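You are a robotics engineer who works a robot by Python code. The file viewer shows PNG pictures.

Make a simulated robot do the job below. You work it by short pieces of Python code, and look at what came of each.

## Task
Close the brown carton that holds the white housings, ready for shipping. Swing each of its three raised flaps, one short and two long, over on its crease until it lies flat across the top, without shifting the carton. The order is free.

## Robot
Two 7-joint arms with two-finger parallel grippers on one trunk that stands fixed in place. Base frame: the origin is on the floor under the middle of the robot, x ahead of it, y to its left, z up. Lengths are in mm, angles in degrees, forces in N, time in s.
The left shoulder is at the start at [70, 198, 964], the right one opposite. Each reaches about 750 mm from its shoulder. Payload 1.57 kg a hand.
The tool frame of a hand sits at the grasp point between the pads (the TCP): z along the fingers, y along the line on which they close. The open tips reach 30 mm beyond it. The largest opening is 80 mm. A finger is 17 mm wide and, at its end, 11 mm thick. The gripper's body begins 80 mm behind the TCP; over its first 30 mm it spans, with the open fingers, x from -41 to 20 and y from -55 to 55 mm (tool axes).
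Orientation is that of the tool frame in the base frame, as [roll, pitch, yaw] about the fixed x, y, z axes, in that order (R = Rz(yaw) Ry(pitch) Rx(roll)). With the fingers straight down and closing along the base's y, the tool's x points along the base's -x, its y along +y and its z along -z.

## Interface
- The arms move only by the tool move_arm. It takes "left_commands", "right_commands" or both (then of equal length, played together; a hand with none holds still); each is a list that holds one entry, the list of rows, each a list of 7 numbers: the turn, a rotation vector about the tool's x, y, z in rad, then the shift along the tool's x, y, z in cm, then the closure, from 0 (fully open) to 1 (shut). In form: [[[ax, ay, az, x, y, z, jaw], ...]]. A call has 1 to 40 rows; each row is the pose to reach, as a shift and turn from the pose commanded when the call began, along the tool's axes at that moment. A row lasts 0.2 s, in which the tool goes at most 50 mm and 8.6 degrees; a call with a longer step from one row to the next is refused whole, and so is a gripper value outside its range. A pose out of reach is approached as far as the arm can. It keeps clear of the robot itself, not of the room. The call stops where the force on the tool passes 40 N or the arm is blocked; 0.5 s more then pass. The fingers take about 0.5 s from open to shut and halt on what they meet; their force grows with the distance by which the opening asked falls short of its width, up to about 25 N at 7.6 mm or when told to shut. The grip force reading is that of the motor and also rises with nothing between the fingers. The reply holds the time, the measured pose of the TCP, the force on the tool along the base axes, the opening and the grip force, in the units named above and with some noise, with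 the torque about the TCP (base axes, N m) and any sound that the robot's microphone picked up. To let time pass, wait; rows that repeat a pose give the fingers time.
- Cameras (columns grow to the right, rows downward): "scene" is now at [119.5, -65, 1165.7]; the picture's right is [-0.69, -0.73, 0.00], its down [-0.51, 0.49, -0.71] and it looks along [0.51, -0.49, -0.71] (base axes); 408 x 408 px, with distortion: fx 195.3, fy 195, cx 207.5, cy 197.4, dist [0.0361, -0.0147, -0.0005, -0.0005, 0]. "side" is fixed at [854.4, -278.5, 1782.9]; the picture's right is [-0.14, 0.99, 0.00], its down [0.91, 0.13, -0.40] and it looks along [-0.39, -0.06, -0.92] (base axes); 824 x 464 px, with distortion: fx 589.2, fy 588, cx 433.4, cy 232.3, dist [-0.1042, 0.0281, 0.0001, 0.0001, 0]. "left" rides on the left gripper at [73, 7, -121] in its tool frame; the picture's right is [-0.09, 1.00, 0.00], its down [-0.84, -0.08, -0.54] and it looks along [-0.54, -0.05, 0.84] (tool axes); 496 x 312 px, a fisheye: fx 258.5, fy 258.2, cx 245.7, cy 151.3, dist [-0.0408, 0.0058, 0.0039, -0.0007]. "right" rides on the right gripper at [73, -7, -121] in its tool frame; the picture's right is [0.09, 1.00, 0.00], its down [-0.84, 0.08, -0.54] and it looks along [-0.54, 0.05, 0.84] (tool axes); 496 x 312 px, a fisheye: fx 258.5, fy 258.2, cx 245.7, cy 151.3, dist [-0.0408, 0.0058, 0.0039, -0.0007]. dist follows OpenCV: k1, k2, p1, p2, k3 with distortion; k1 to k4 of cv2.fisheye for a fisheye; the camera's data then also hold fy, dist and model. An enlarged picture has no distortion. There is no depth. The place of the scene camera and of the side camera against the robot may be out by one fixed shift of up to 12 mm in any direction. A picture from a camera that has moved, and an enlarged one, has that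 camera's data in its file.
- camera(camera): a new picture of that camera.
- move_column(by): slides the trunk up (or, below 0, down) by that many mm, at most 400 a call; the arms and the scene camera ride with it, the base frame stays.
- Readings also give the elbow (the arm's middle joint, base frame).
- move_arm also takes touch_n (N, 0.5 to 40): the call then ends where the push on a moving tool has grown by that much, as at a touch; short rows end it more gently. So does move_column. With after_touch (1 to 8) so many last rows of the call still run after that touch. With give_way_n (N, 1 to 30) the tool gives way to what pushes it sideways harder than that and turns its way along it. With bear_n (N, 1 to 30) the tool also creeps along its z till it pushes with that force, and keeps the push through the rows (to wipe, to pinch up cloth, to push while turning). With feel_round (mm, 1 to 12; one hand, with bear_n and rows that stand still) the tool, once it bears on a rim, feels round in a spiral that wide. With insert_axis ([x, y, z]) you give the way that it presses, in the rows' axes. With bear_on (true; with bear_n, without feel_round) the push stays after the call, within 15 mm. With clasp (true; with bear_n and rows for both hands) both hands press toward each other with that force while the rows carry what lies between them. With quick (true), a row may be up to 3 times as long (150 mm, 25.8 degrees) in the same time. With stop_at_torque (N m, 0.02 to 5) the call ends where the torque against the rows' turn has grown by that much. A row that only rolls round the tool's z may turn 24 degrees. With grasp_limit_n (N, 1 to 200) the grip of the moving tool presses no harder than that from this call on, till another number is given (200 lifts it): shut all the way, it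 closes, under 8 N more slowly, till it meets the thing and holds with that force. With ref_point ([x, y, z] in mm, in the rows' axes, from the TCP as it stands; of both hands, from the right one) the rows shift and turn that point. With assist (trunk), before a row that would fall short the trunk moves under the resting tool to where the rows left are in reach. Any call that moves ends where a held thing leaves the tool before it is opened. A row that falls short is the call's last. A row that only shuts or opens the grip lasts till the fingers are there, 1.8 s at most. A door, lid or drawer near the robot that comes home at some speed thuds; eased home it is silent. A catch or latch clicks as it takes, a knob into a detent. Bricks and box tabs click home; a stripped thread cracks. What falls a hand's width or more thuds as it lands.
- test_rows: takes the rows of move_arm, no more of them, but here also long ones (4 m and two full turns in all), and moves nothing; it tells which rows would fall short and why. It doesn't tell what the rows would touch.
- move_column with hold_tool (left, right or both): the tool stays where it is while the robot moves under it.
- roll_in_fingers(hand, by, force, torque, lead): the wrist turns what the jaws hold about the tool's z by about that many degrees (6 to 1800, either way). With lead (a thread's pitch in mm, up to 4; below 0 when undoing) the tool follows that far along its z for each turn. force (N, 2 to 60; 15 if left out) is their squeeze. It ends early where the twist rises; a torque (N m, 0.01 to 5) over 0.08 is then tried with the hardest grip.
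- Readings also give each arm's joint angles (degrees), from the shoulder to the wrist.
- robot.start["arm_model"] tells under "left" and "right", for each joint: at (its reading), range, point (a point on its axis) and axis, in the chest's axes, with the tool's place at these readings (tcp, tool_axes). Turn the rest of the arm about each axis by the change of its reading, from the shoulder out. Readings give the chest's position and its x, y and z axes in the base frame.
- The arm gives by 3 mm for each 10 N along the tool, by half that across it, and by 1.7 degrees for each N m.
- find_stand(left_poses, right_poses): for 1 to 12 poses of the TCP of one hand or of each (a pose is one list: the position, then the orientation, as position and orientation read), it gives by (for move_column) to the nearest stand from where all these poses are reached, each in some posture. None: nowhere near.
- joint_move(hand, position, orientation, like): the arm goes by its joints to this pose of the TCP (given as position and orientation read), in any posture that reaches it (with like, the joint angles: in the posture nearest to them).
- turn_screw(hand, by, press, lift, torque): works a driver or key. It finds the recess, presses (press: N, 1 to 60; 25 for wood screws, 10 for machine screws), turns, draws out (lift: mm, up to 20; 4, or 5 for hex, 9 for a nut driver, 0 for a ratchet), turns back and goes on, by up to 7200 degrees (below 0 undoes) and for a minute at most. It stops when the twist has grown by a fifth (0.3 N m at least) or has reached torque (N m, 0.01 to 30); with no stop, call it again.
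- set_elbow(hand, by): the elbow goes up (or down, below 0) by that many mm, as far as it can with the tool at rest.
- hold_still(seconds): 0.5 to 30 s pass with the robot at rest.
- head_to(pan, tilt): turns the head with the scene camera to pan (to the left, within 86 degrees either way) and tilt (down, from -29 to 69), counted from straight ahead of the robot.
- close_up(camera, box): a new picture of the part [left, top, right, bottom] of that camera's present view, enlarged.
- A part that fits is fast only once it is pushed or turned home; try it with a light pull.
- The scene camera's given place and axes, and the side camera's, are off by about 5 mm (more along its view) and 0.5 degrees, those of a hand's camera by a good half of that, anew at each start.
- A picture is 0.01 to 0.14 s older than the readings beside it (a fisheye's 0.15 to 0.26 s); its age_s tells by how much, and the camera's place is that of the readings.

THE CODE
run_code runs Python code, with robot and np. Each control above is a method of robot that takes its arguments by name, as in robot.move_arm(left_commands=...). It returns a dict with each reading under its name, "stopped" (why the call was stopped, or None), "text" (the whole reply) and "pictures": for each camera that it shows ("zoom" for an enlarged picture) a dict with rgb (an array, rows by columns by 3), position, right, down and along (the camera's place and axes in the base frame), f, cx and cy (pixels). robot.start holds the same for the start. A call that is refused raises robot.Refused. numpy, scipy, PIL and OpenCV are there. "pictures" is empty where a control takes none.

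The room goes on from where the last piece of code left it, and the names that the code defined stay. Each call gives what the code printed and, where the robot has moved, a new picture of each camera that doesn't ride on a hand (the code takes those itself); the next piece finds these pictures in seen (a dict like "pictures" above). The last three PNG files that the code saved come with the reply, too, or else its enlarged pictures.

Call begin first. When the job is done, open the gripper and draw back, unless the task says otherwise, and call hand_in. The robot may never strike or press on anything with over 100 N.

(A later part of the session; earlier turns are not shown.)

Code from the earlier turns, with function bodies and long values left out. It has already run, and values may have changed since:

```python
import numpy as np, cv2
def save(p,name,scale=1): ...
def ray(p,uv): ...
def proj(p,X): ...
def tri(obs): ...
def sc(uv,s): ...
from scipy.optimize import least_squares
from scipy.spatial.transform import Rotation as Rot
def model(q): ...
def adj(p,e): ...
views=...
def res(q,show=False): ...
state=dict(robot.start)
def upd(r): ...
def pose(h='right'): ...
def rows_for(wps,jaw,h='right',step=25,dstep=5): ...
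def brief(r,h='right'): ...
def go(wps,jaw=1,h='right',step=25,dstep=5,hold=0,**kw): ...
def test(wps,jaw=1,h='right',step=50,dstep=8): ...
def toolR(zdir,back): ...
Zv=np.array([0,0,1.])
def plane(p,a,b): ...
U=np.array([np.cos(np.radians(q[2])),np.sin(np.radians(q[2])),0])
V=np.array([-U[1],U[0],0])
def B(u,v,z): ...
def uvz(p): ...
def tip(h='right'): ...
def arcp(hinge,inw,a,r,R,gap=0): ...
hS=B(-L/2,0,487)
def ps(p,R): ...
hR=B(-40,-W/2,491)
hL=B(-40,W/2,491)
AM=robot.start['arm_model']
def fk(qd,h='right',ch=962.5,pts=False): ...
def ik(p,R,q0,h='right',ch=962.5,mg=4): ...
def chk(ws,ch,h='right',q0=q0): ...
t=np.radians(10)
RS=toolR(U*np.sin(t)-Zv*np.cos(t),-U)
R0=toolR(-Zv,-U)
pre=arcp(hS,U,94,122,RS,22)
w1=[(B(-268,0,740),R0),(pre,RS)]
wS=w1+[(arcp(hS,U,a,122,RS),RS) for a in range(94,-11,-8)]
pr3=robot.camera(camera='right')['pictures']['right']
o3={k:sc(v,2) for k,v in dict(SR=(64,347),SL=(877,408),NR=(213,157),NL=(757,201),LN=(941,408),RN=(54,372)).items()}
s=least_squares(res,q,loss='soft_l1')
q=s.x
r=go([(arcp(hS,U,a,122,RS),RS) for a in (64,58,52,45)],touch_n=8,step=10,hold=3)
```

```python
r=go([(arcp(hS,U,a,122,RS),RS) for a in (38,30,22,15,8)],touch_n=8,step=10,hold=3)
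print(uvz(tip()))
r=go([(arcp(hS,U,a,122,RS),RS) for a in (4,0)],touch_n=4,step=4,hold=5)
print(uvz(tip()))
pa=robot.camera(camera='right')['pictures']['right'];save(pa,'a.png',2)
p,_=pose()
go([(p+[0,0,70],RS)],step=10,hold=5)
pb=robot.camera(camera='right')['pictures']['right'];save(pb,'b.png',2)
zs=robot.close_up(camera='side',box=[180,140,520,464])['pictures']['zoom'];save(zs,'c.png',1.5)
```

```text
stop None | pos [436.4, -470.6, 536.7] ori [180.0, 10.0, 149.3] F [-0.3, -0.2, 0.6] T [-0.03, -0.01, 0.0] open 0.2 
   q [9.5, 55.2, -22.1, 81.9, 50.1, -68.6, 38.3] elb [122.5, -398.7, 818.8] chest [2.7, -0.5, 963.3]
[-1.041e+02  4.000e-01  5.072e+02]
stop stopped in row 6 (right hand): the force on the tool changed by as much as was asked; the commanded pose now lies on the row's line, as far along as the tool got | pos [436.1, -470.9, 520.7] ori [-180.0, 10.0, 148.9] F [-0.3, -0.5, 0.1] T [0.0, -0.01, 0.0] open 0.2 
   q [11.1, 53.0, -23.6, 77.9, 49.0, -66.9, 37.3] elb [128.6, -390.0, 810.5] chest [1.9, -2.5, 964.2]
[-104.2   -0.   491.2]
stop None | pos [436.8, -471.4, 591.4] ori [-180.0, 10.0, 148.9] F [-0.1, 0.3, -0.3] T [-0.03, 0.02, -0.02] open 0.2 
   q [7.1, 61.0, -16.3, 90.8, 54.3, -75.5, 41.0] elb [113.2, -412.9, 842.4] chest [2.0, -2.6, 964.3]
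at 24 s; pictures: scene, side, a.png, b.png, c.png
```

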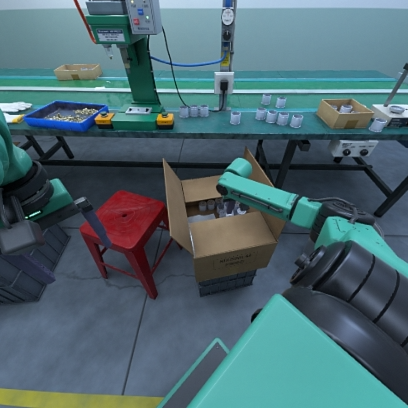

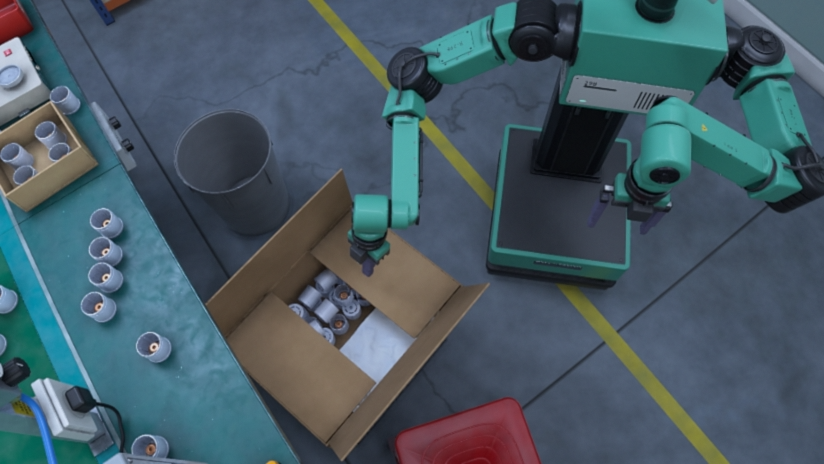

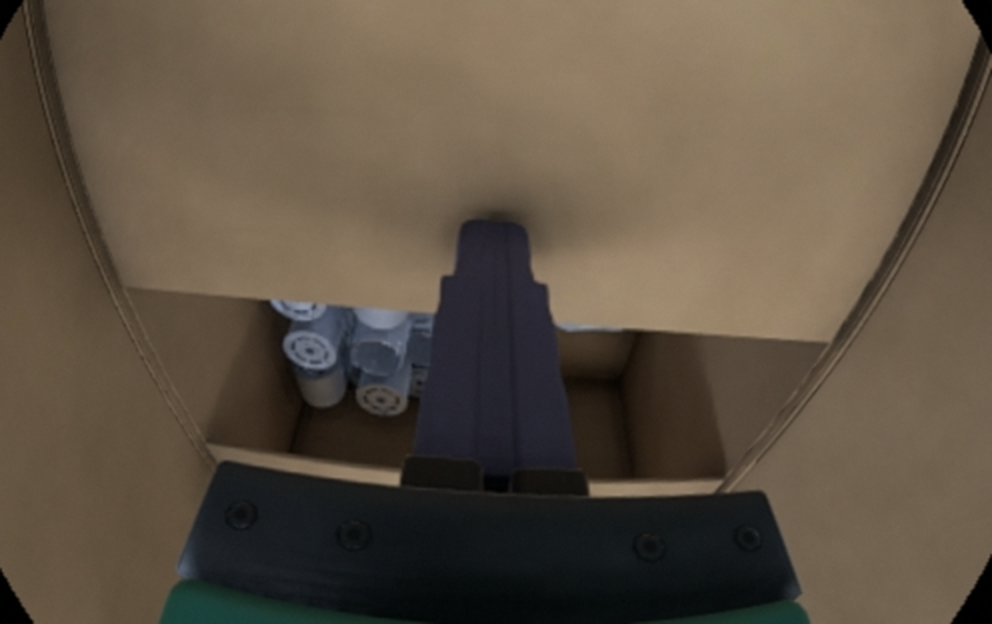

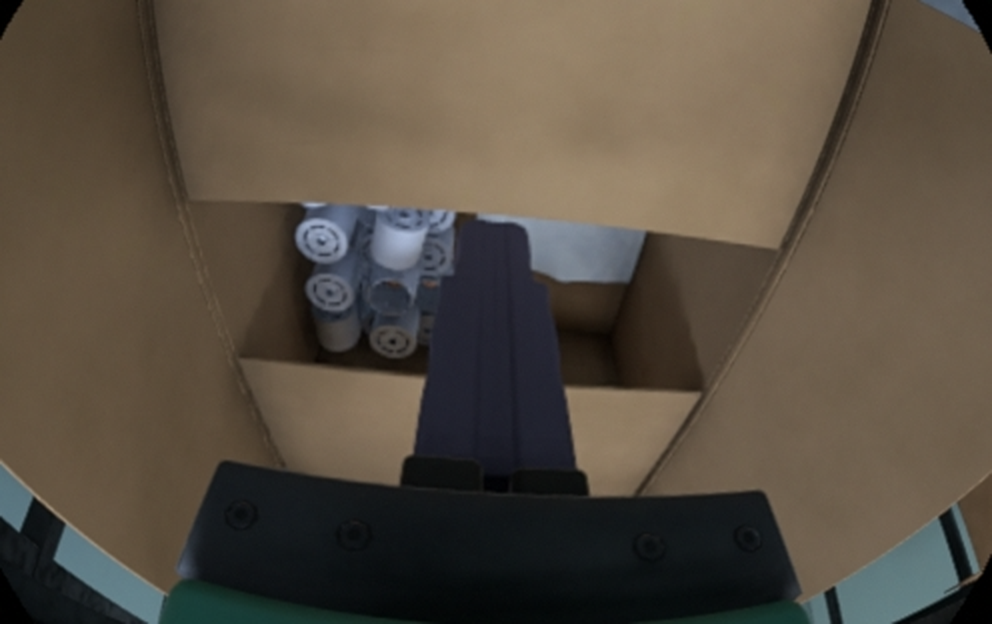

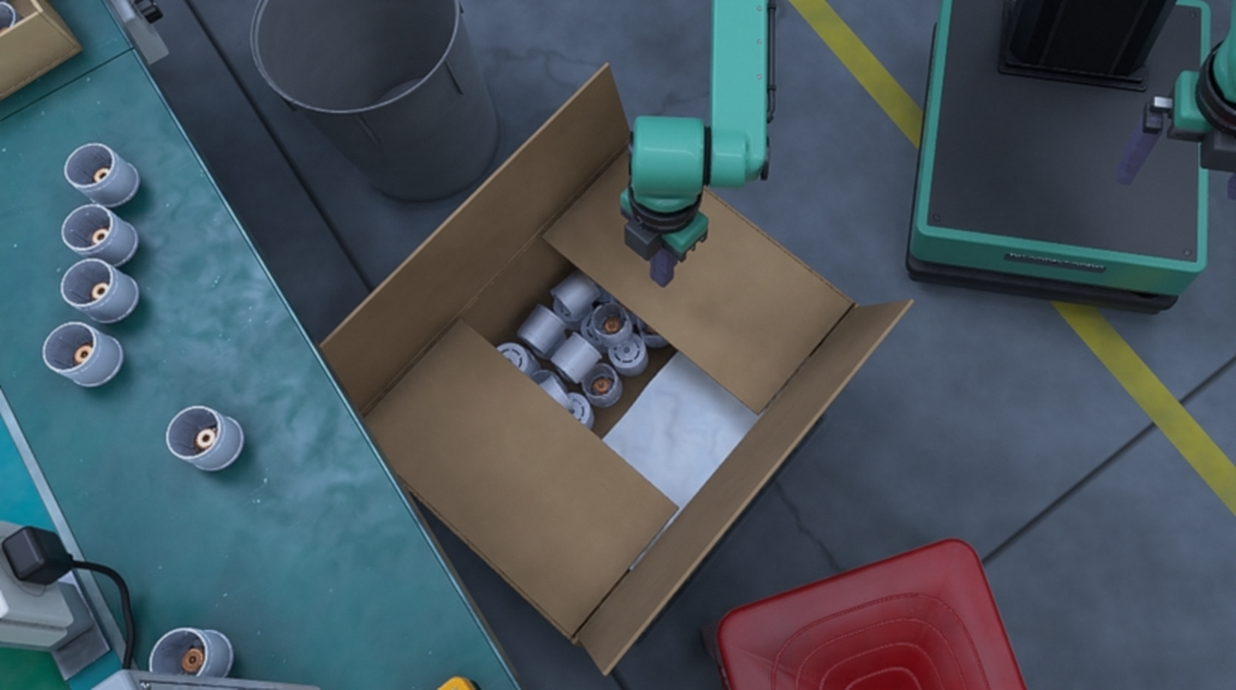

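```python
C=np.array([q[0],q[1],0.]);L,W,H=q[3],q[4],q[5]
RR=toolR(U*.35+V*.1-Zv,-U)
go([(B(-80,-20,740),RR)],step=20)
r=upd(robot.move_column(by=-150,hold_tool='right'));brief(r);print(r['left_position'])
hR=B(-30,-W/2,491)
pre=arcp(hR,V,93,130,RR,25);print(uvz(pre))
w1=[(np.r_[pre[:2],725],RR),(pre,RR)]
r=test(w1+[(arcp(hR,V,a,130,RR),RR) for a in range(93,-4,-8)])
```

```text
stop None | pos [452.4, -503.7, 740.0] ori [174.0, 19.0, 147.1] F [0.3, 0.5, -0.7] T [0.0, 0.02, 0.02] open 0.2 
   q [-4.9, 72.5, 11.5, 101.4, 66.1, -80.9, 39.4] elb [92.9, -436.6, 891.0] chest [2.8, -1.2, 964.6]
stop None | pos [452.0, -503.4, 740.1] ori [174.2, 18.9, 147.2] F [0.0, -0.3, -0.2] T [0.04, 0.01, -0.02] open 0.2 
   q [2.1, 100.0, 11.6, 96.8, 93.7, -84.0, 40.4] elb [98.3, -444.0, 865.1] chest [3.1, -0.9, 815.6]
[390.8, -13.8, 728.6]
[ -39.9 -214.9  647. ]
20 every row is in reach
at 29 s; pictures: scene, side
```

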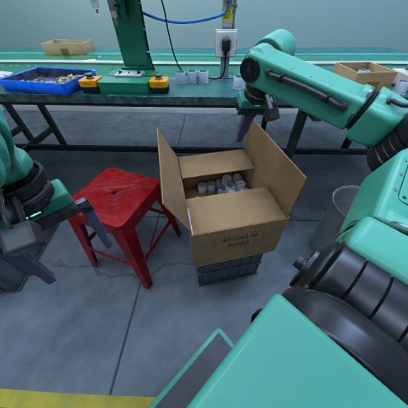

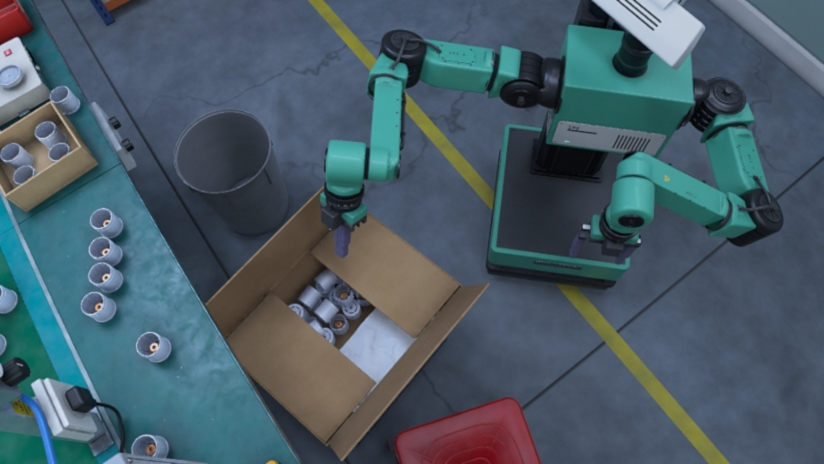

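```python
go(w1[:1],step=20)
go(w1[1:],touch_n=6,step=15);print(uvz(tip()))
save(robot.camera(camera='right')['pictures']['right'],'a.png',2)
```

```text
stop None | pos [382.9, -692.0, 722.2] ori [173.8, 19.1, 146.6] F [0.1, -0.8, 0.3] T [0.01, 0.0, 0.01] open 0.2 
   q [-33.6, 110.6, 26.1, 39.3, 116.1, -79.0, -7.2] elb [145.6, -428.8, 885.2] chest [3.0, -1.3, 815.6]
stop None | pos [384.3, -692.2, 647.8] ori [173.9, 19.0, 146.7] F [-0.7, -0.2, -1.0] T [0.01, -0.01, 0.01] open 0.2 
   q [-32.8, 102.5, 22.1, 49.6, 112.4, -69.4, -3.9] elb [125.8, -442.4, 857.2] chest [3.1, -1.3, 815.6]
[ -30.1 -212.7  619.6]
at 36 s; pictures: scene, side, a.png
```

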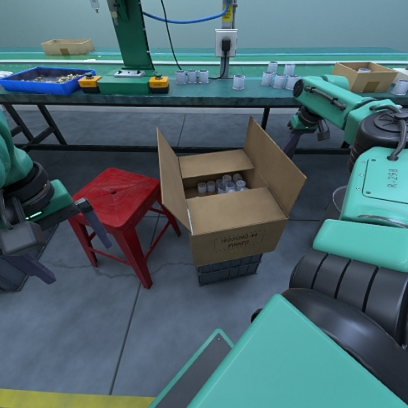

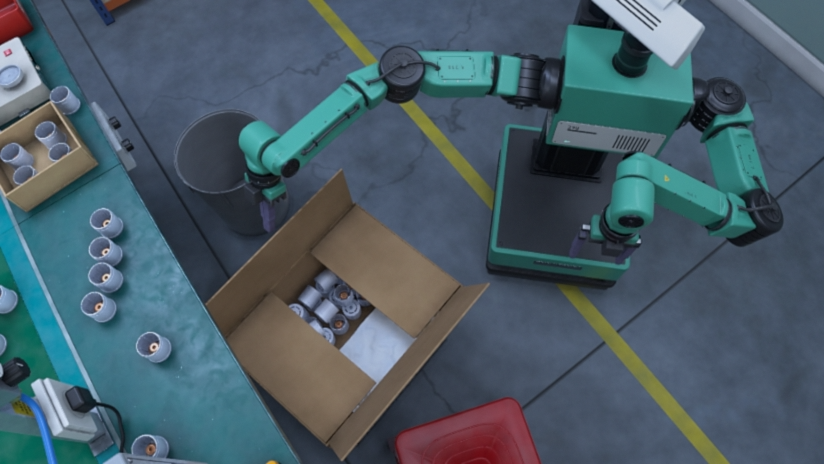

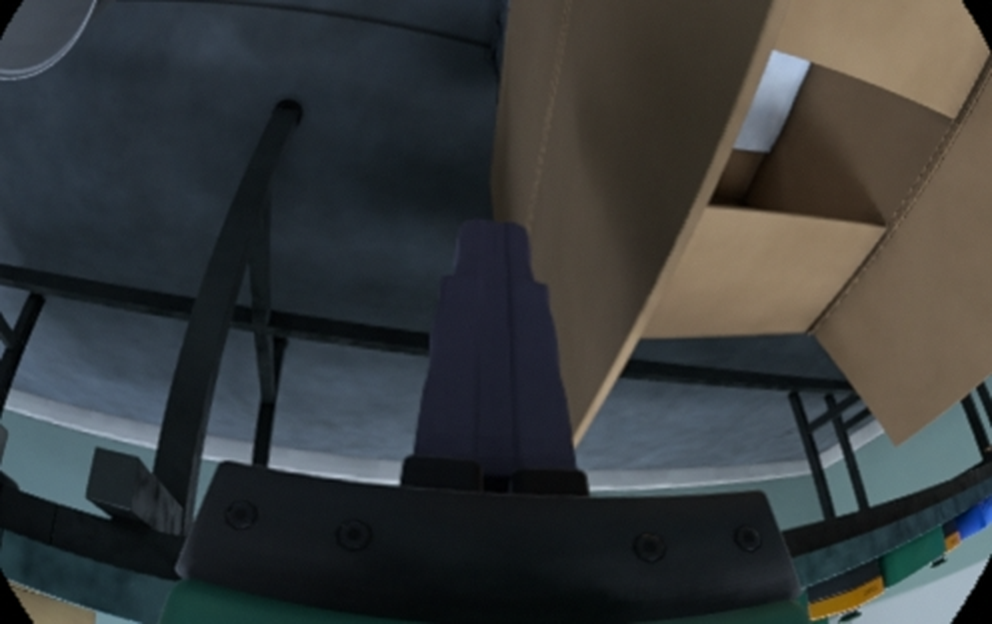

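```python
r=go([(arcp(hR,V,a,130,RR),RR) for a in (93,86,79,72,65,58,50)],touch_n=7,step=10,hold=3);print(uvz(tip()))
if not r['stopped']:
    r=go([(arcp(hR,V,a,130,RR),RR) for a in (42,34,26,18,12,6)],touch_n=7,step=10,hold=3);print(uvz(tip()))
save(robot.camera(camera='right')['pictures']['right'],'a.png',2)
```

```text
stop None | pos [447.6, -588.6, 627.0] ori [174.0, 19.5, 147.2] F [-0.3, 0.0, -0.3] T [0.02, -0.01, 0.0] open 0.2 
   q [-16.7, 94.9, 13.2, 81.4, 92.1, -67.0, 25.0] elb [102.1, -447.6, 833.3] chest [3.2, -1.1, 815.6]
[-29.3 -91.3 598.9]
stop None | pos [473.5, -543.5, 538.3] ori [174.0, 19.1, 146.6] F [-0.3, -0.7, -0.1] T [0.0, -0.03, -0.02] open 0.2 
   q [-43.4, 106.3, 15.6, 84.8, 98.9, -43.8, 35.9] elb [142.6, -435.0, 856.2] chest [3.3, -1.0, 815.6]
[-30.6 -39.4 510.1]
at 47 s; pictures: scene, side, a.png
```

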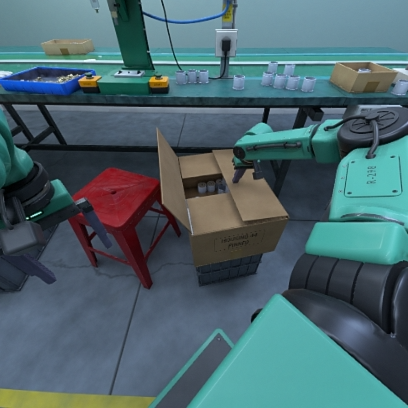

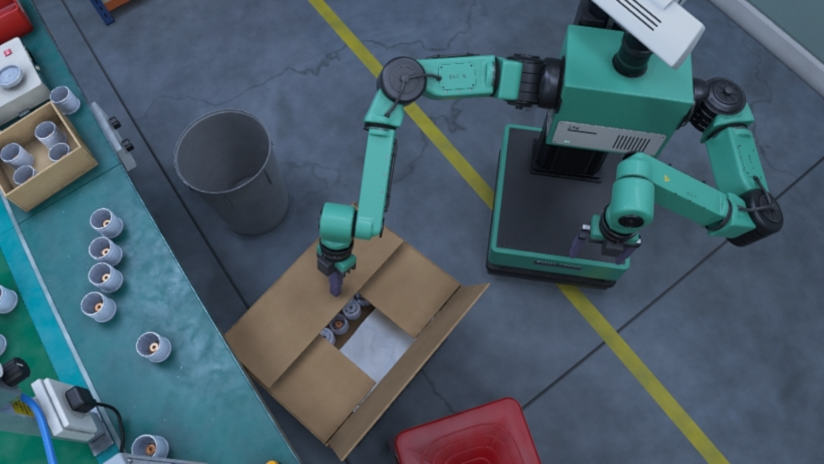

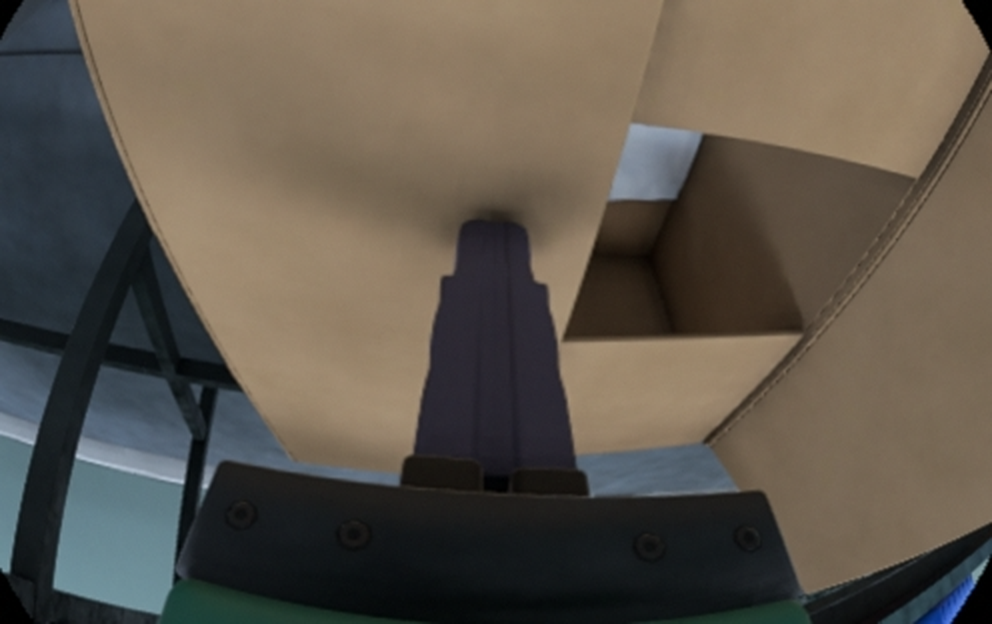

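```python
p,_=pose()
r=go([(p+[0,0,-21],RR)],touch_n=3,step=1.5,hold=3);print(uvz(tip()))
p,_=pose()
go([(p+[0,0,40],RR),(B(-70,0,700),RR)],step=15)
hL=B(-40,W/2,491)
for a_,b_ in ((.6,0),(.6,.1),(.7,.1),(.5,0)):
    RL=toolR(U*a_-V*b_-Zv,-U)
    pre=arcp(hL,-V,113,140,RL,32);print(a_,b_,uvz(pre))
    w1=[(B(-70,80,715),RL),(np.r_[pre[:2],710],RL),(pre,RL)]
    r=test(w1+[(arcp(hL,-V,a,135,RL),RL) for a in range(113,-4,-8)])
```

```text
stop stopped in row 10 (right hand): the force on the tool changed by as much as was asked; the commanded pose now lies on the row's line, as far along as the tool got | pos [474.4, -542.4, 527.3] ori [173.9, 18.9, 147.1] F [0.0, -0.5, 1.8] T [-0.01, 0.0, 0.05] open 0.2 
   q [-47.2, 107.4, 16.9, 83.6, 100.4, -41.6, 34.9] elb [148.5, -434.8, 852.8] chest [3.1, -0.7, 815.6]
[-30.5 -37.9 499.1]
stop None | pos [467.9, -491.9, 700.4] ori [173.8, 18.9, 146.7] F [-0.8, 0.3, -0.7] T [0.03, -0.01, 0.02] open 0.2 
   q [-7.6, 100.9, 13.5, 98.2, 92.7, -76.0, 43.8] elb [107.7, -443.3, 866.8] chest [3.2, -0.9, 815.6]
0.6 0 [-55.4 264.1 627.5]
23 every row is in reach
0.6 0.1 [-55.4 266.6 627.4]
24 every row is in reach
0.7 0.1 [-57.1 266.7 626.2]
24 every row is in reach
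0.5 0 [-53.4 263.9 628.7]
23 every row is in reach
at 53 s; pictures: scene, side
```

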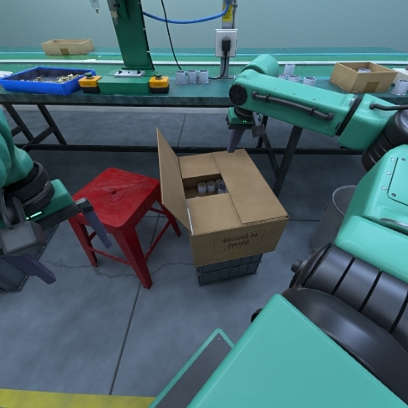

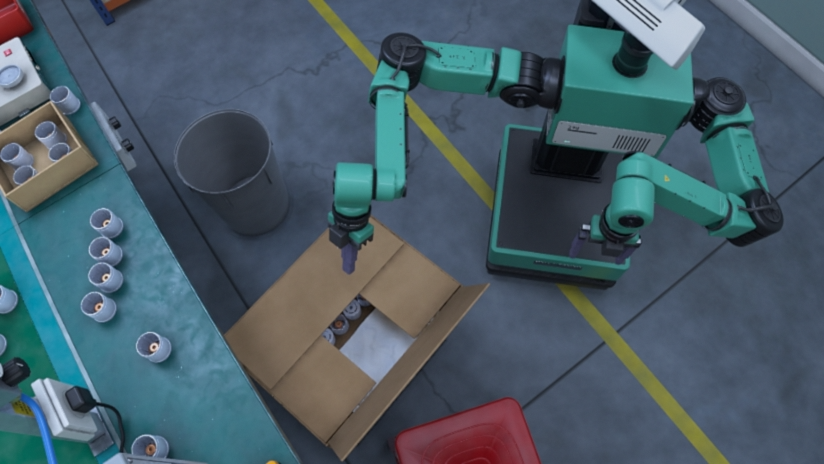

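```python
RL=toolR(U*.5-V*.04-Zv,-U)
pre=arcp(hL,-V,113,144,RL,36);print(uvz(pre))
w1=[(B(-70,80,715),RL),(np.r_[pre[:2],712],RL),(pre,RL)]
r=test(w1+[(arcp(hL,-V,a,135,RL),RL) for a in range(113,-4,-8)])
if 'every row' in r['text']:
    go(w1[:2],step=18)
    go(w1[2:],touch_n=5,step=12);print(uvz(tip()))
    save(robot.camera(camera='right')['pictures']['right'],'a.png',2)
```

```text
[-53.4 270.2 630.8]
23 every row is in reach
stop None | pos [627.7, -270.3, 709.7] ori [-177.4, 26.7, 150.1] F [-0.5, -0.3, -1.5] T [0.0, 0.01, 0.01] open 0.2 
   q [-59.4, 146.7, 54.1, 79.5, 91.7, -71.4, 72.9] elb [267.6, -318.0, 914.4] chest [2.8, -0.2, 817.6]
stop None | pos [622.0, -269.0, 632.8] ori [-177.4, 26.7, 150.1] F [0.5, -0.4, -0.3] T [0.0, 0.01, -0.02] open 0.2 
   q [-65.5, 145.3, 50.1, 83.9, 85.2, -63.6, 80.1] elb [278.1, -321.3, 888.6] chest [3.4, -0.2, 814.2]
[-41.6 268.5 606. ]
at 61 s; pictures: scene, side, a.png
```

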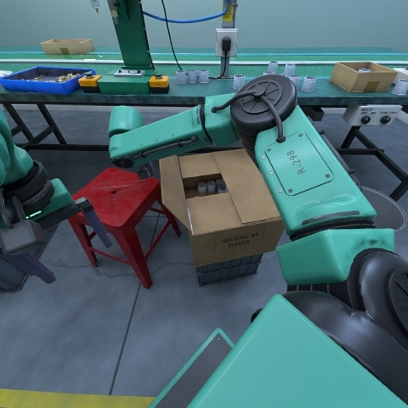

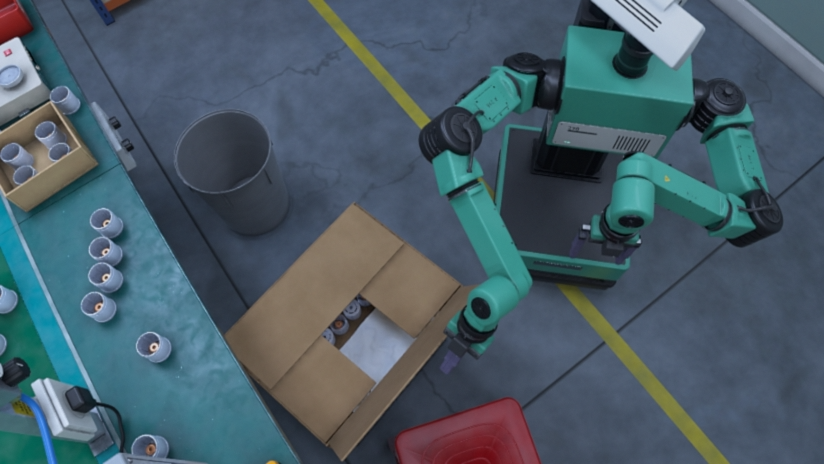

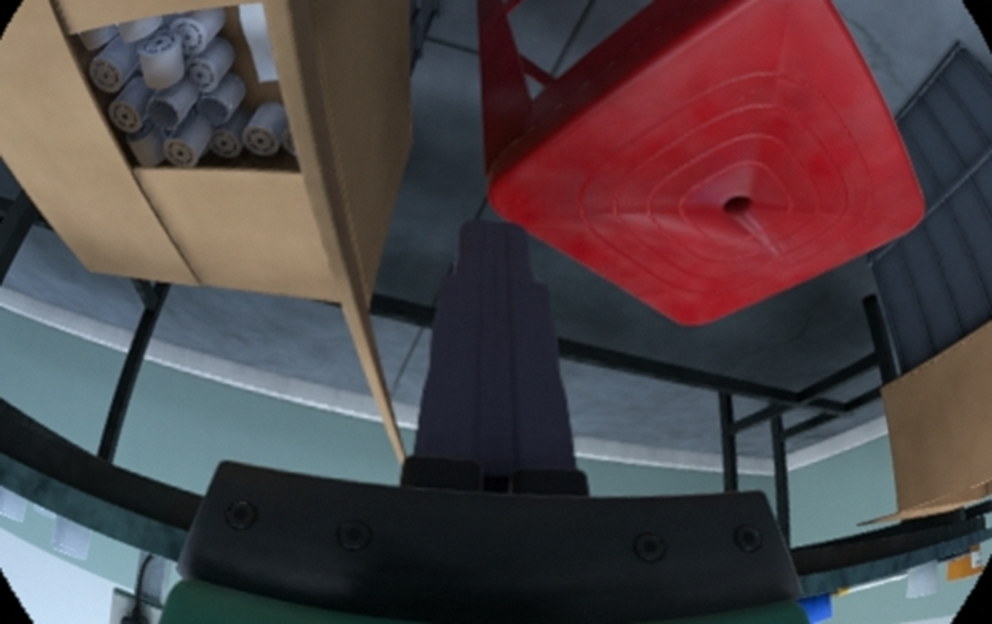

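```python
r=go([(arcp(hL,-V,a,135,RL),RL) for a in (115,108,100,93,86,79,72,65)],touch_n=7,step=10,hold=3);print(uvz(tip()))
save(robot.camera(camera='right')['pictures']['right'],'a.png',2)
if not r['stopped']:
    r=go([(arcp(hL,-V,a,133,RL),RL) for a in (58,50,42,34,26,18,12,7)],touch_n=7,step=10,hold=3);print(uvz(tip()))
    save(robot.camera(camera='right')['pictures']['right'],'b.png',2)
```

```text
stop None | pos [546.4, -394.5, 645.5] ori [-177.4, 26.7, 150.1] F [1.0, 0.3, -0.3] T [0.0, 0.01, 0.03] open 0.2 
   q [-49.1, 117.9, 38.6, 102.4, 77.9, -64.1, 70.4] elb [187.9, -411.7, 884.8] chest [3.0, -0.5, 814.3]
[-41.5 122.  618.7]
stop None | pos [502.9, -468.7, 539.7] ori [-177.4, 26.2, 150.1] F [-0.7, -0.3, -0.6] T [0.0, 0.02, 0.02] open 0.2 
   q [-51.2, 108.7, 21.9, 100.7, 66.6, -46.7, 69.8] elb [153.0, -433.6, 851.5] chest [2.0, -0.9, 816.4]
[-40.7  36.  512.8]
at 74 s; pictures: scene, side, a.png, b.png
```

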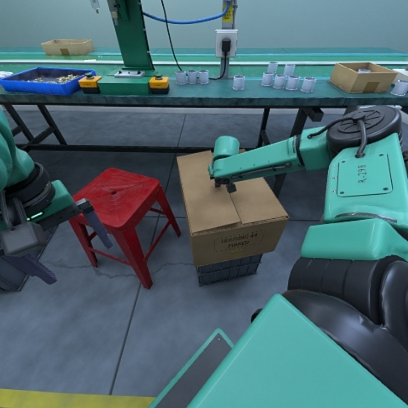

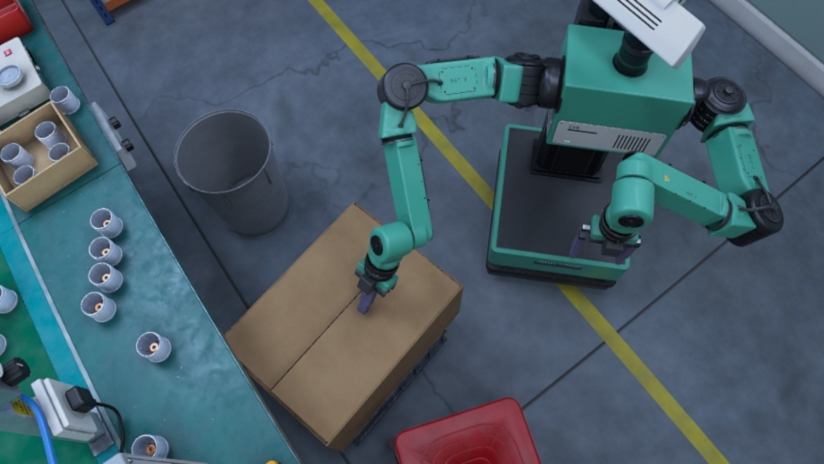

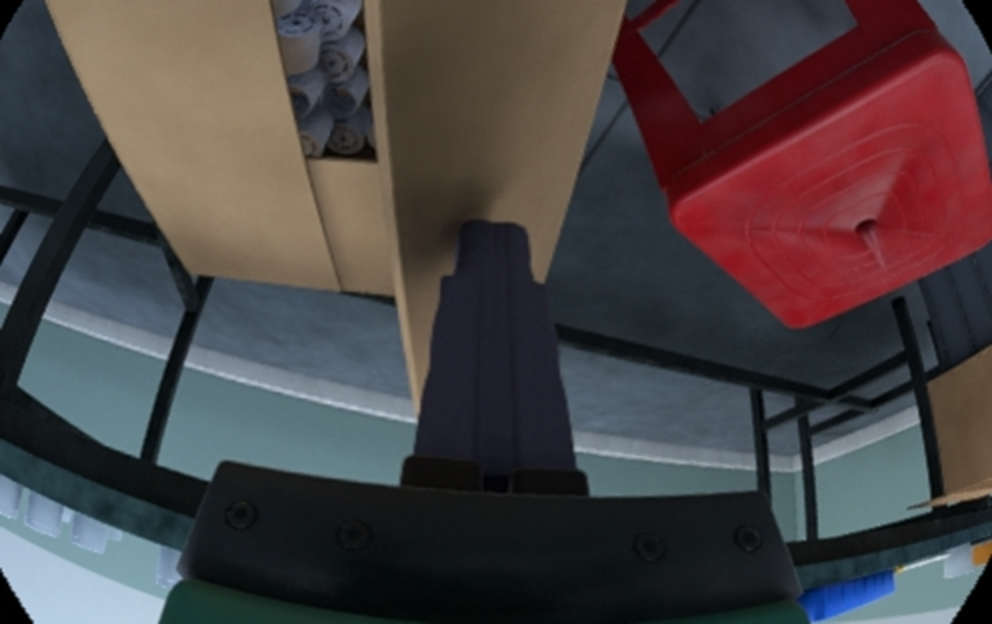

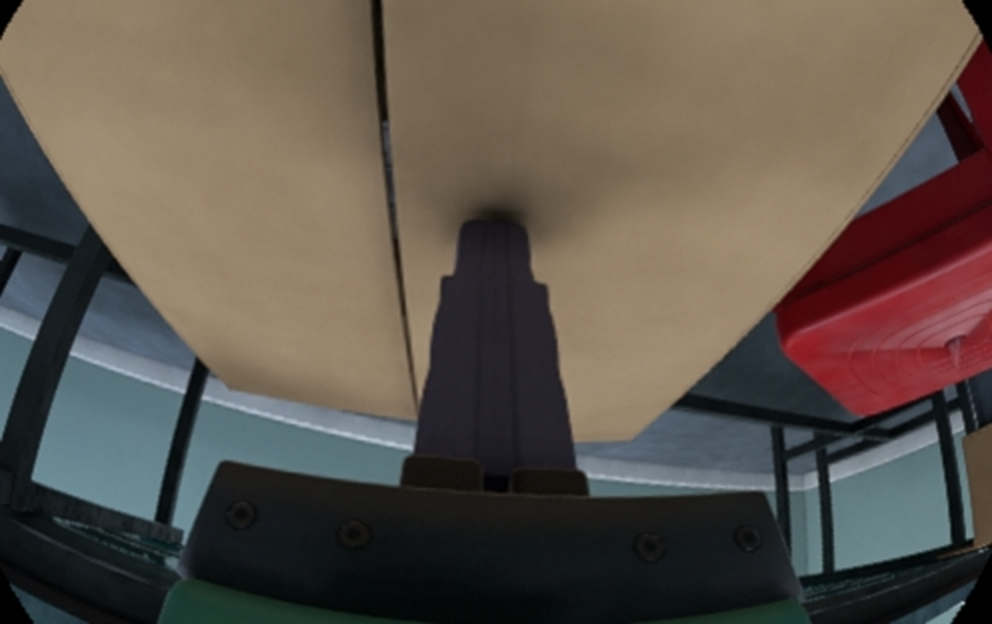

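```python
p,_=pose()
r=go([(p+[0,0,-21],RL)],touch_n=3,step=1.5,hold=3);print(uvz(tip()))
p,_=pose()
go([(p+[0,0,50],RL),(B(-120,-20,680),RR)],step=15)
go([(B(-210,-60,790),RS)],jaw=0,step=15)
upd(robot.hold_still(seconds=8))
zs=robot.close_up(camera='side',box=[180,140,520,464])['pictures']['zoom'];save(zs,'a.png',1.5)
zc=robot.close_up(camera='scene',box=[160,135,305,280])['pictures']['zoom'];save(zc,'b.png',2.5)
pf=robot.camera(camera='right')['pictures']['right'];save(pf,'c.png',2)
```

```text
stop stopped in row 12 (right hand): the force on the tool changed by as much as was asked; the commanded pose now lies on the row's line, as far along as the tool got | pos [503.7, -467.4, 526.5] ori [-177.5, 26.5, 150.1] F [-0.7, 0.9, 1.6] T [-0.06, 0.0, 0.01] open 0.2 
   q [-51.7, 111.2, 18.6, 100.1, 65.5, -43.0, 73.1] elb [164.9, -426.4, 856.4] chest [2.5, -1.6, 815.8]
[-40.5  37.6 499.7]
stop None | pos [416.3, -483.8, 679.6] ori [174.1, 19.0, 146.7] F [0.2, 0.0, 0.7] T [0.04, 0.0, 0.01] open 0.2 
   q [-17.9, 74.3, 38.3, 112.6, 73.3, -95.8, 43.2] elb [76.0, -442.1, 758.9] chest [2.3, -2.0, 815.8]
stop None | pos [330.7, -473.9, 777.0] ori [179.2, 11.4, 148.7] F [0.7, -0.4, 0.6] T [0.01, -0.02, 0.05] open 80.1 
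   q [-59.7, 78.2, 95.4, 117.3, 92.7, -115.4, 45.5] elb [49.7, -449.6, 814.6] chest [0.4, -1.0, 822.0]
at 91 s; pictures: scene, side, a.png, b.png, c.png
```

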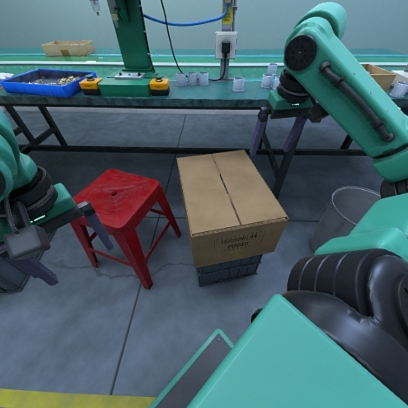

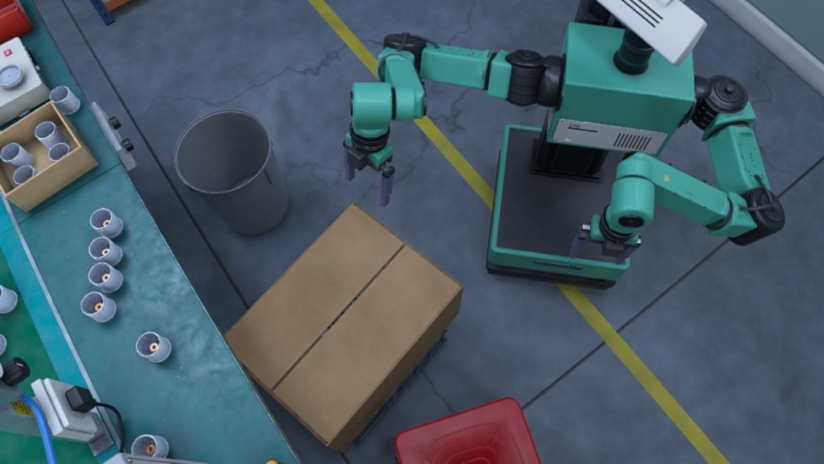

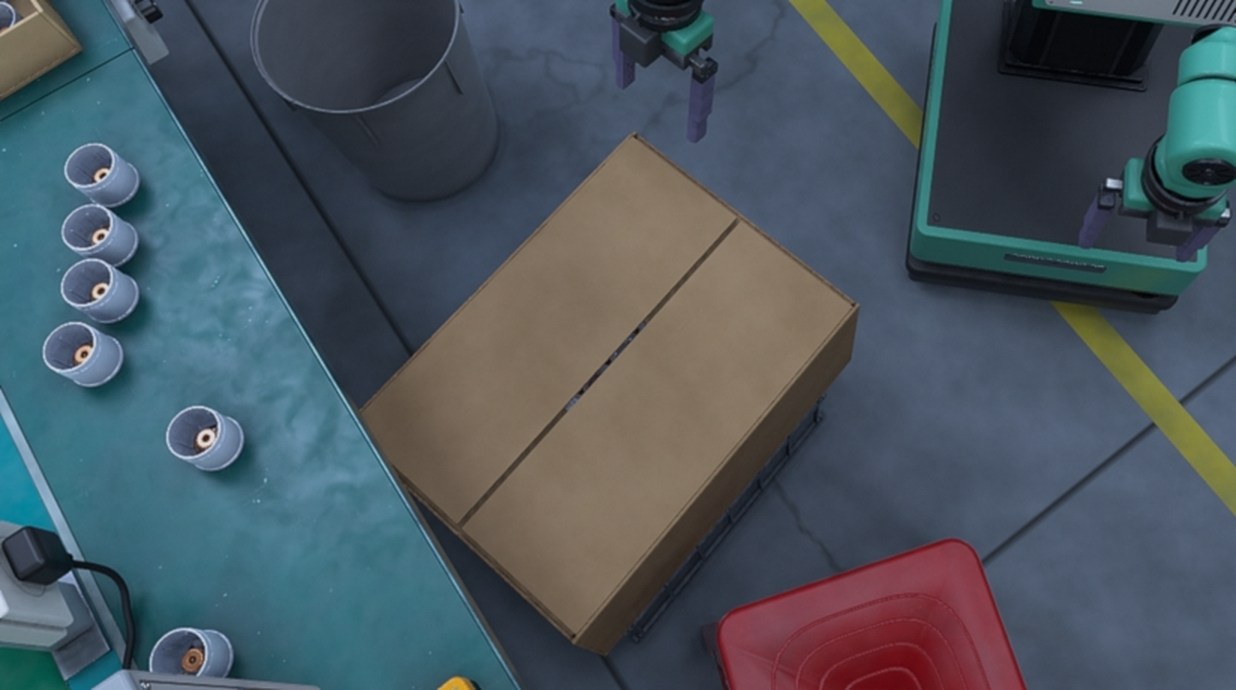

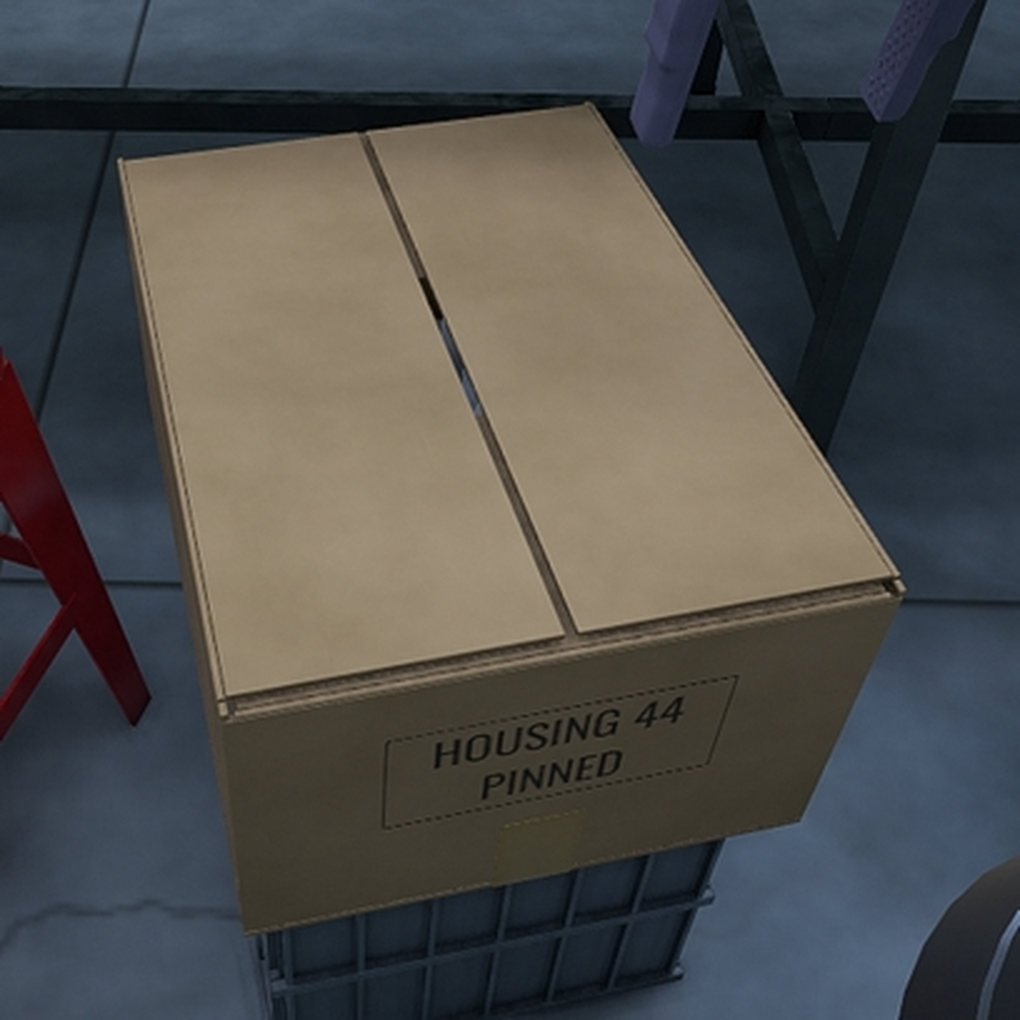

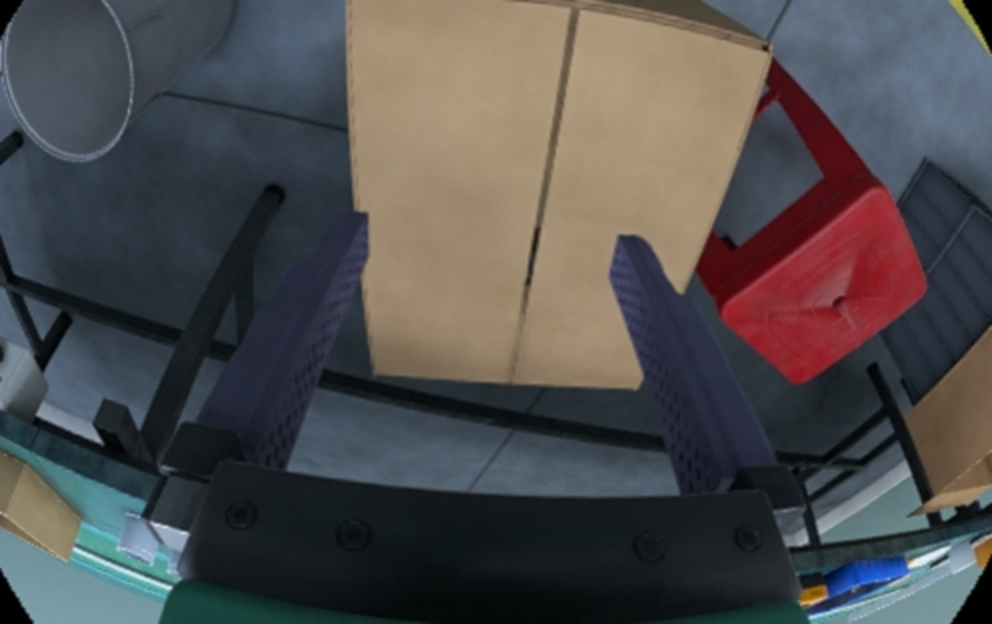

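Request:
hand_in()

```text
Handed in.
```

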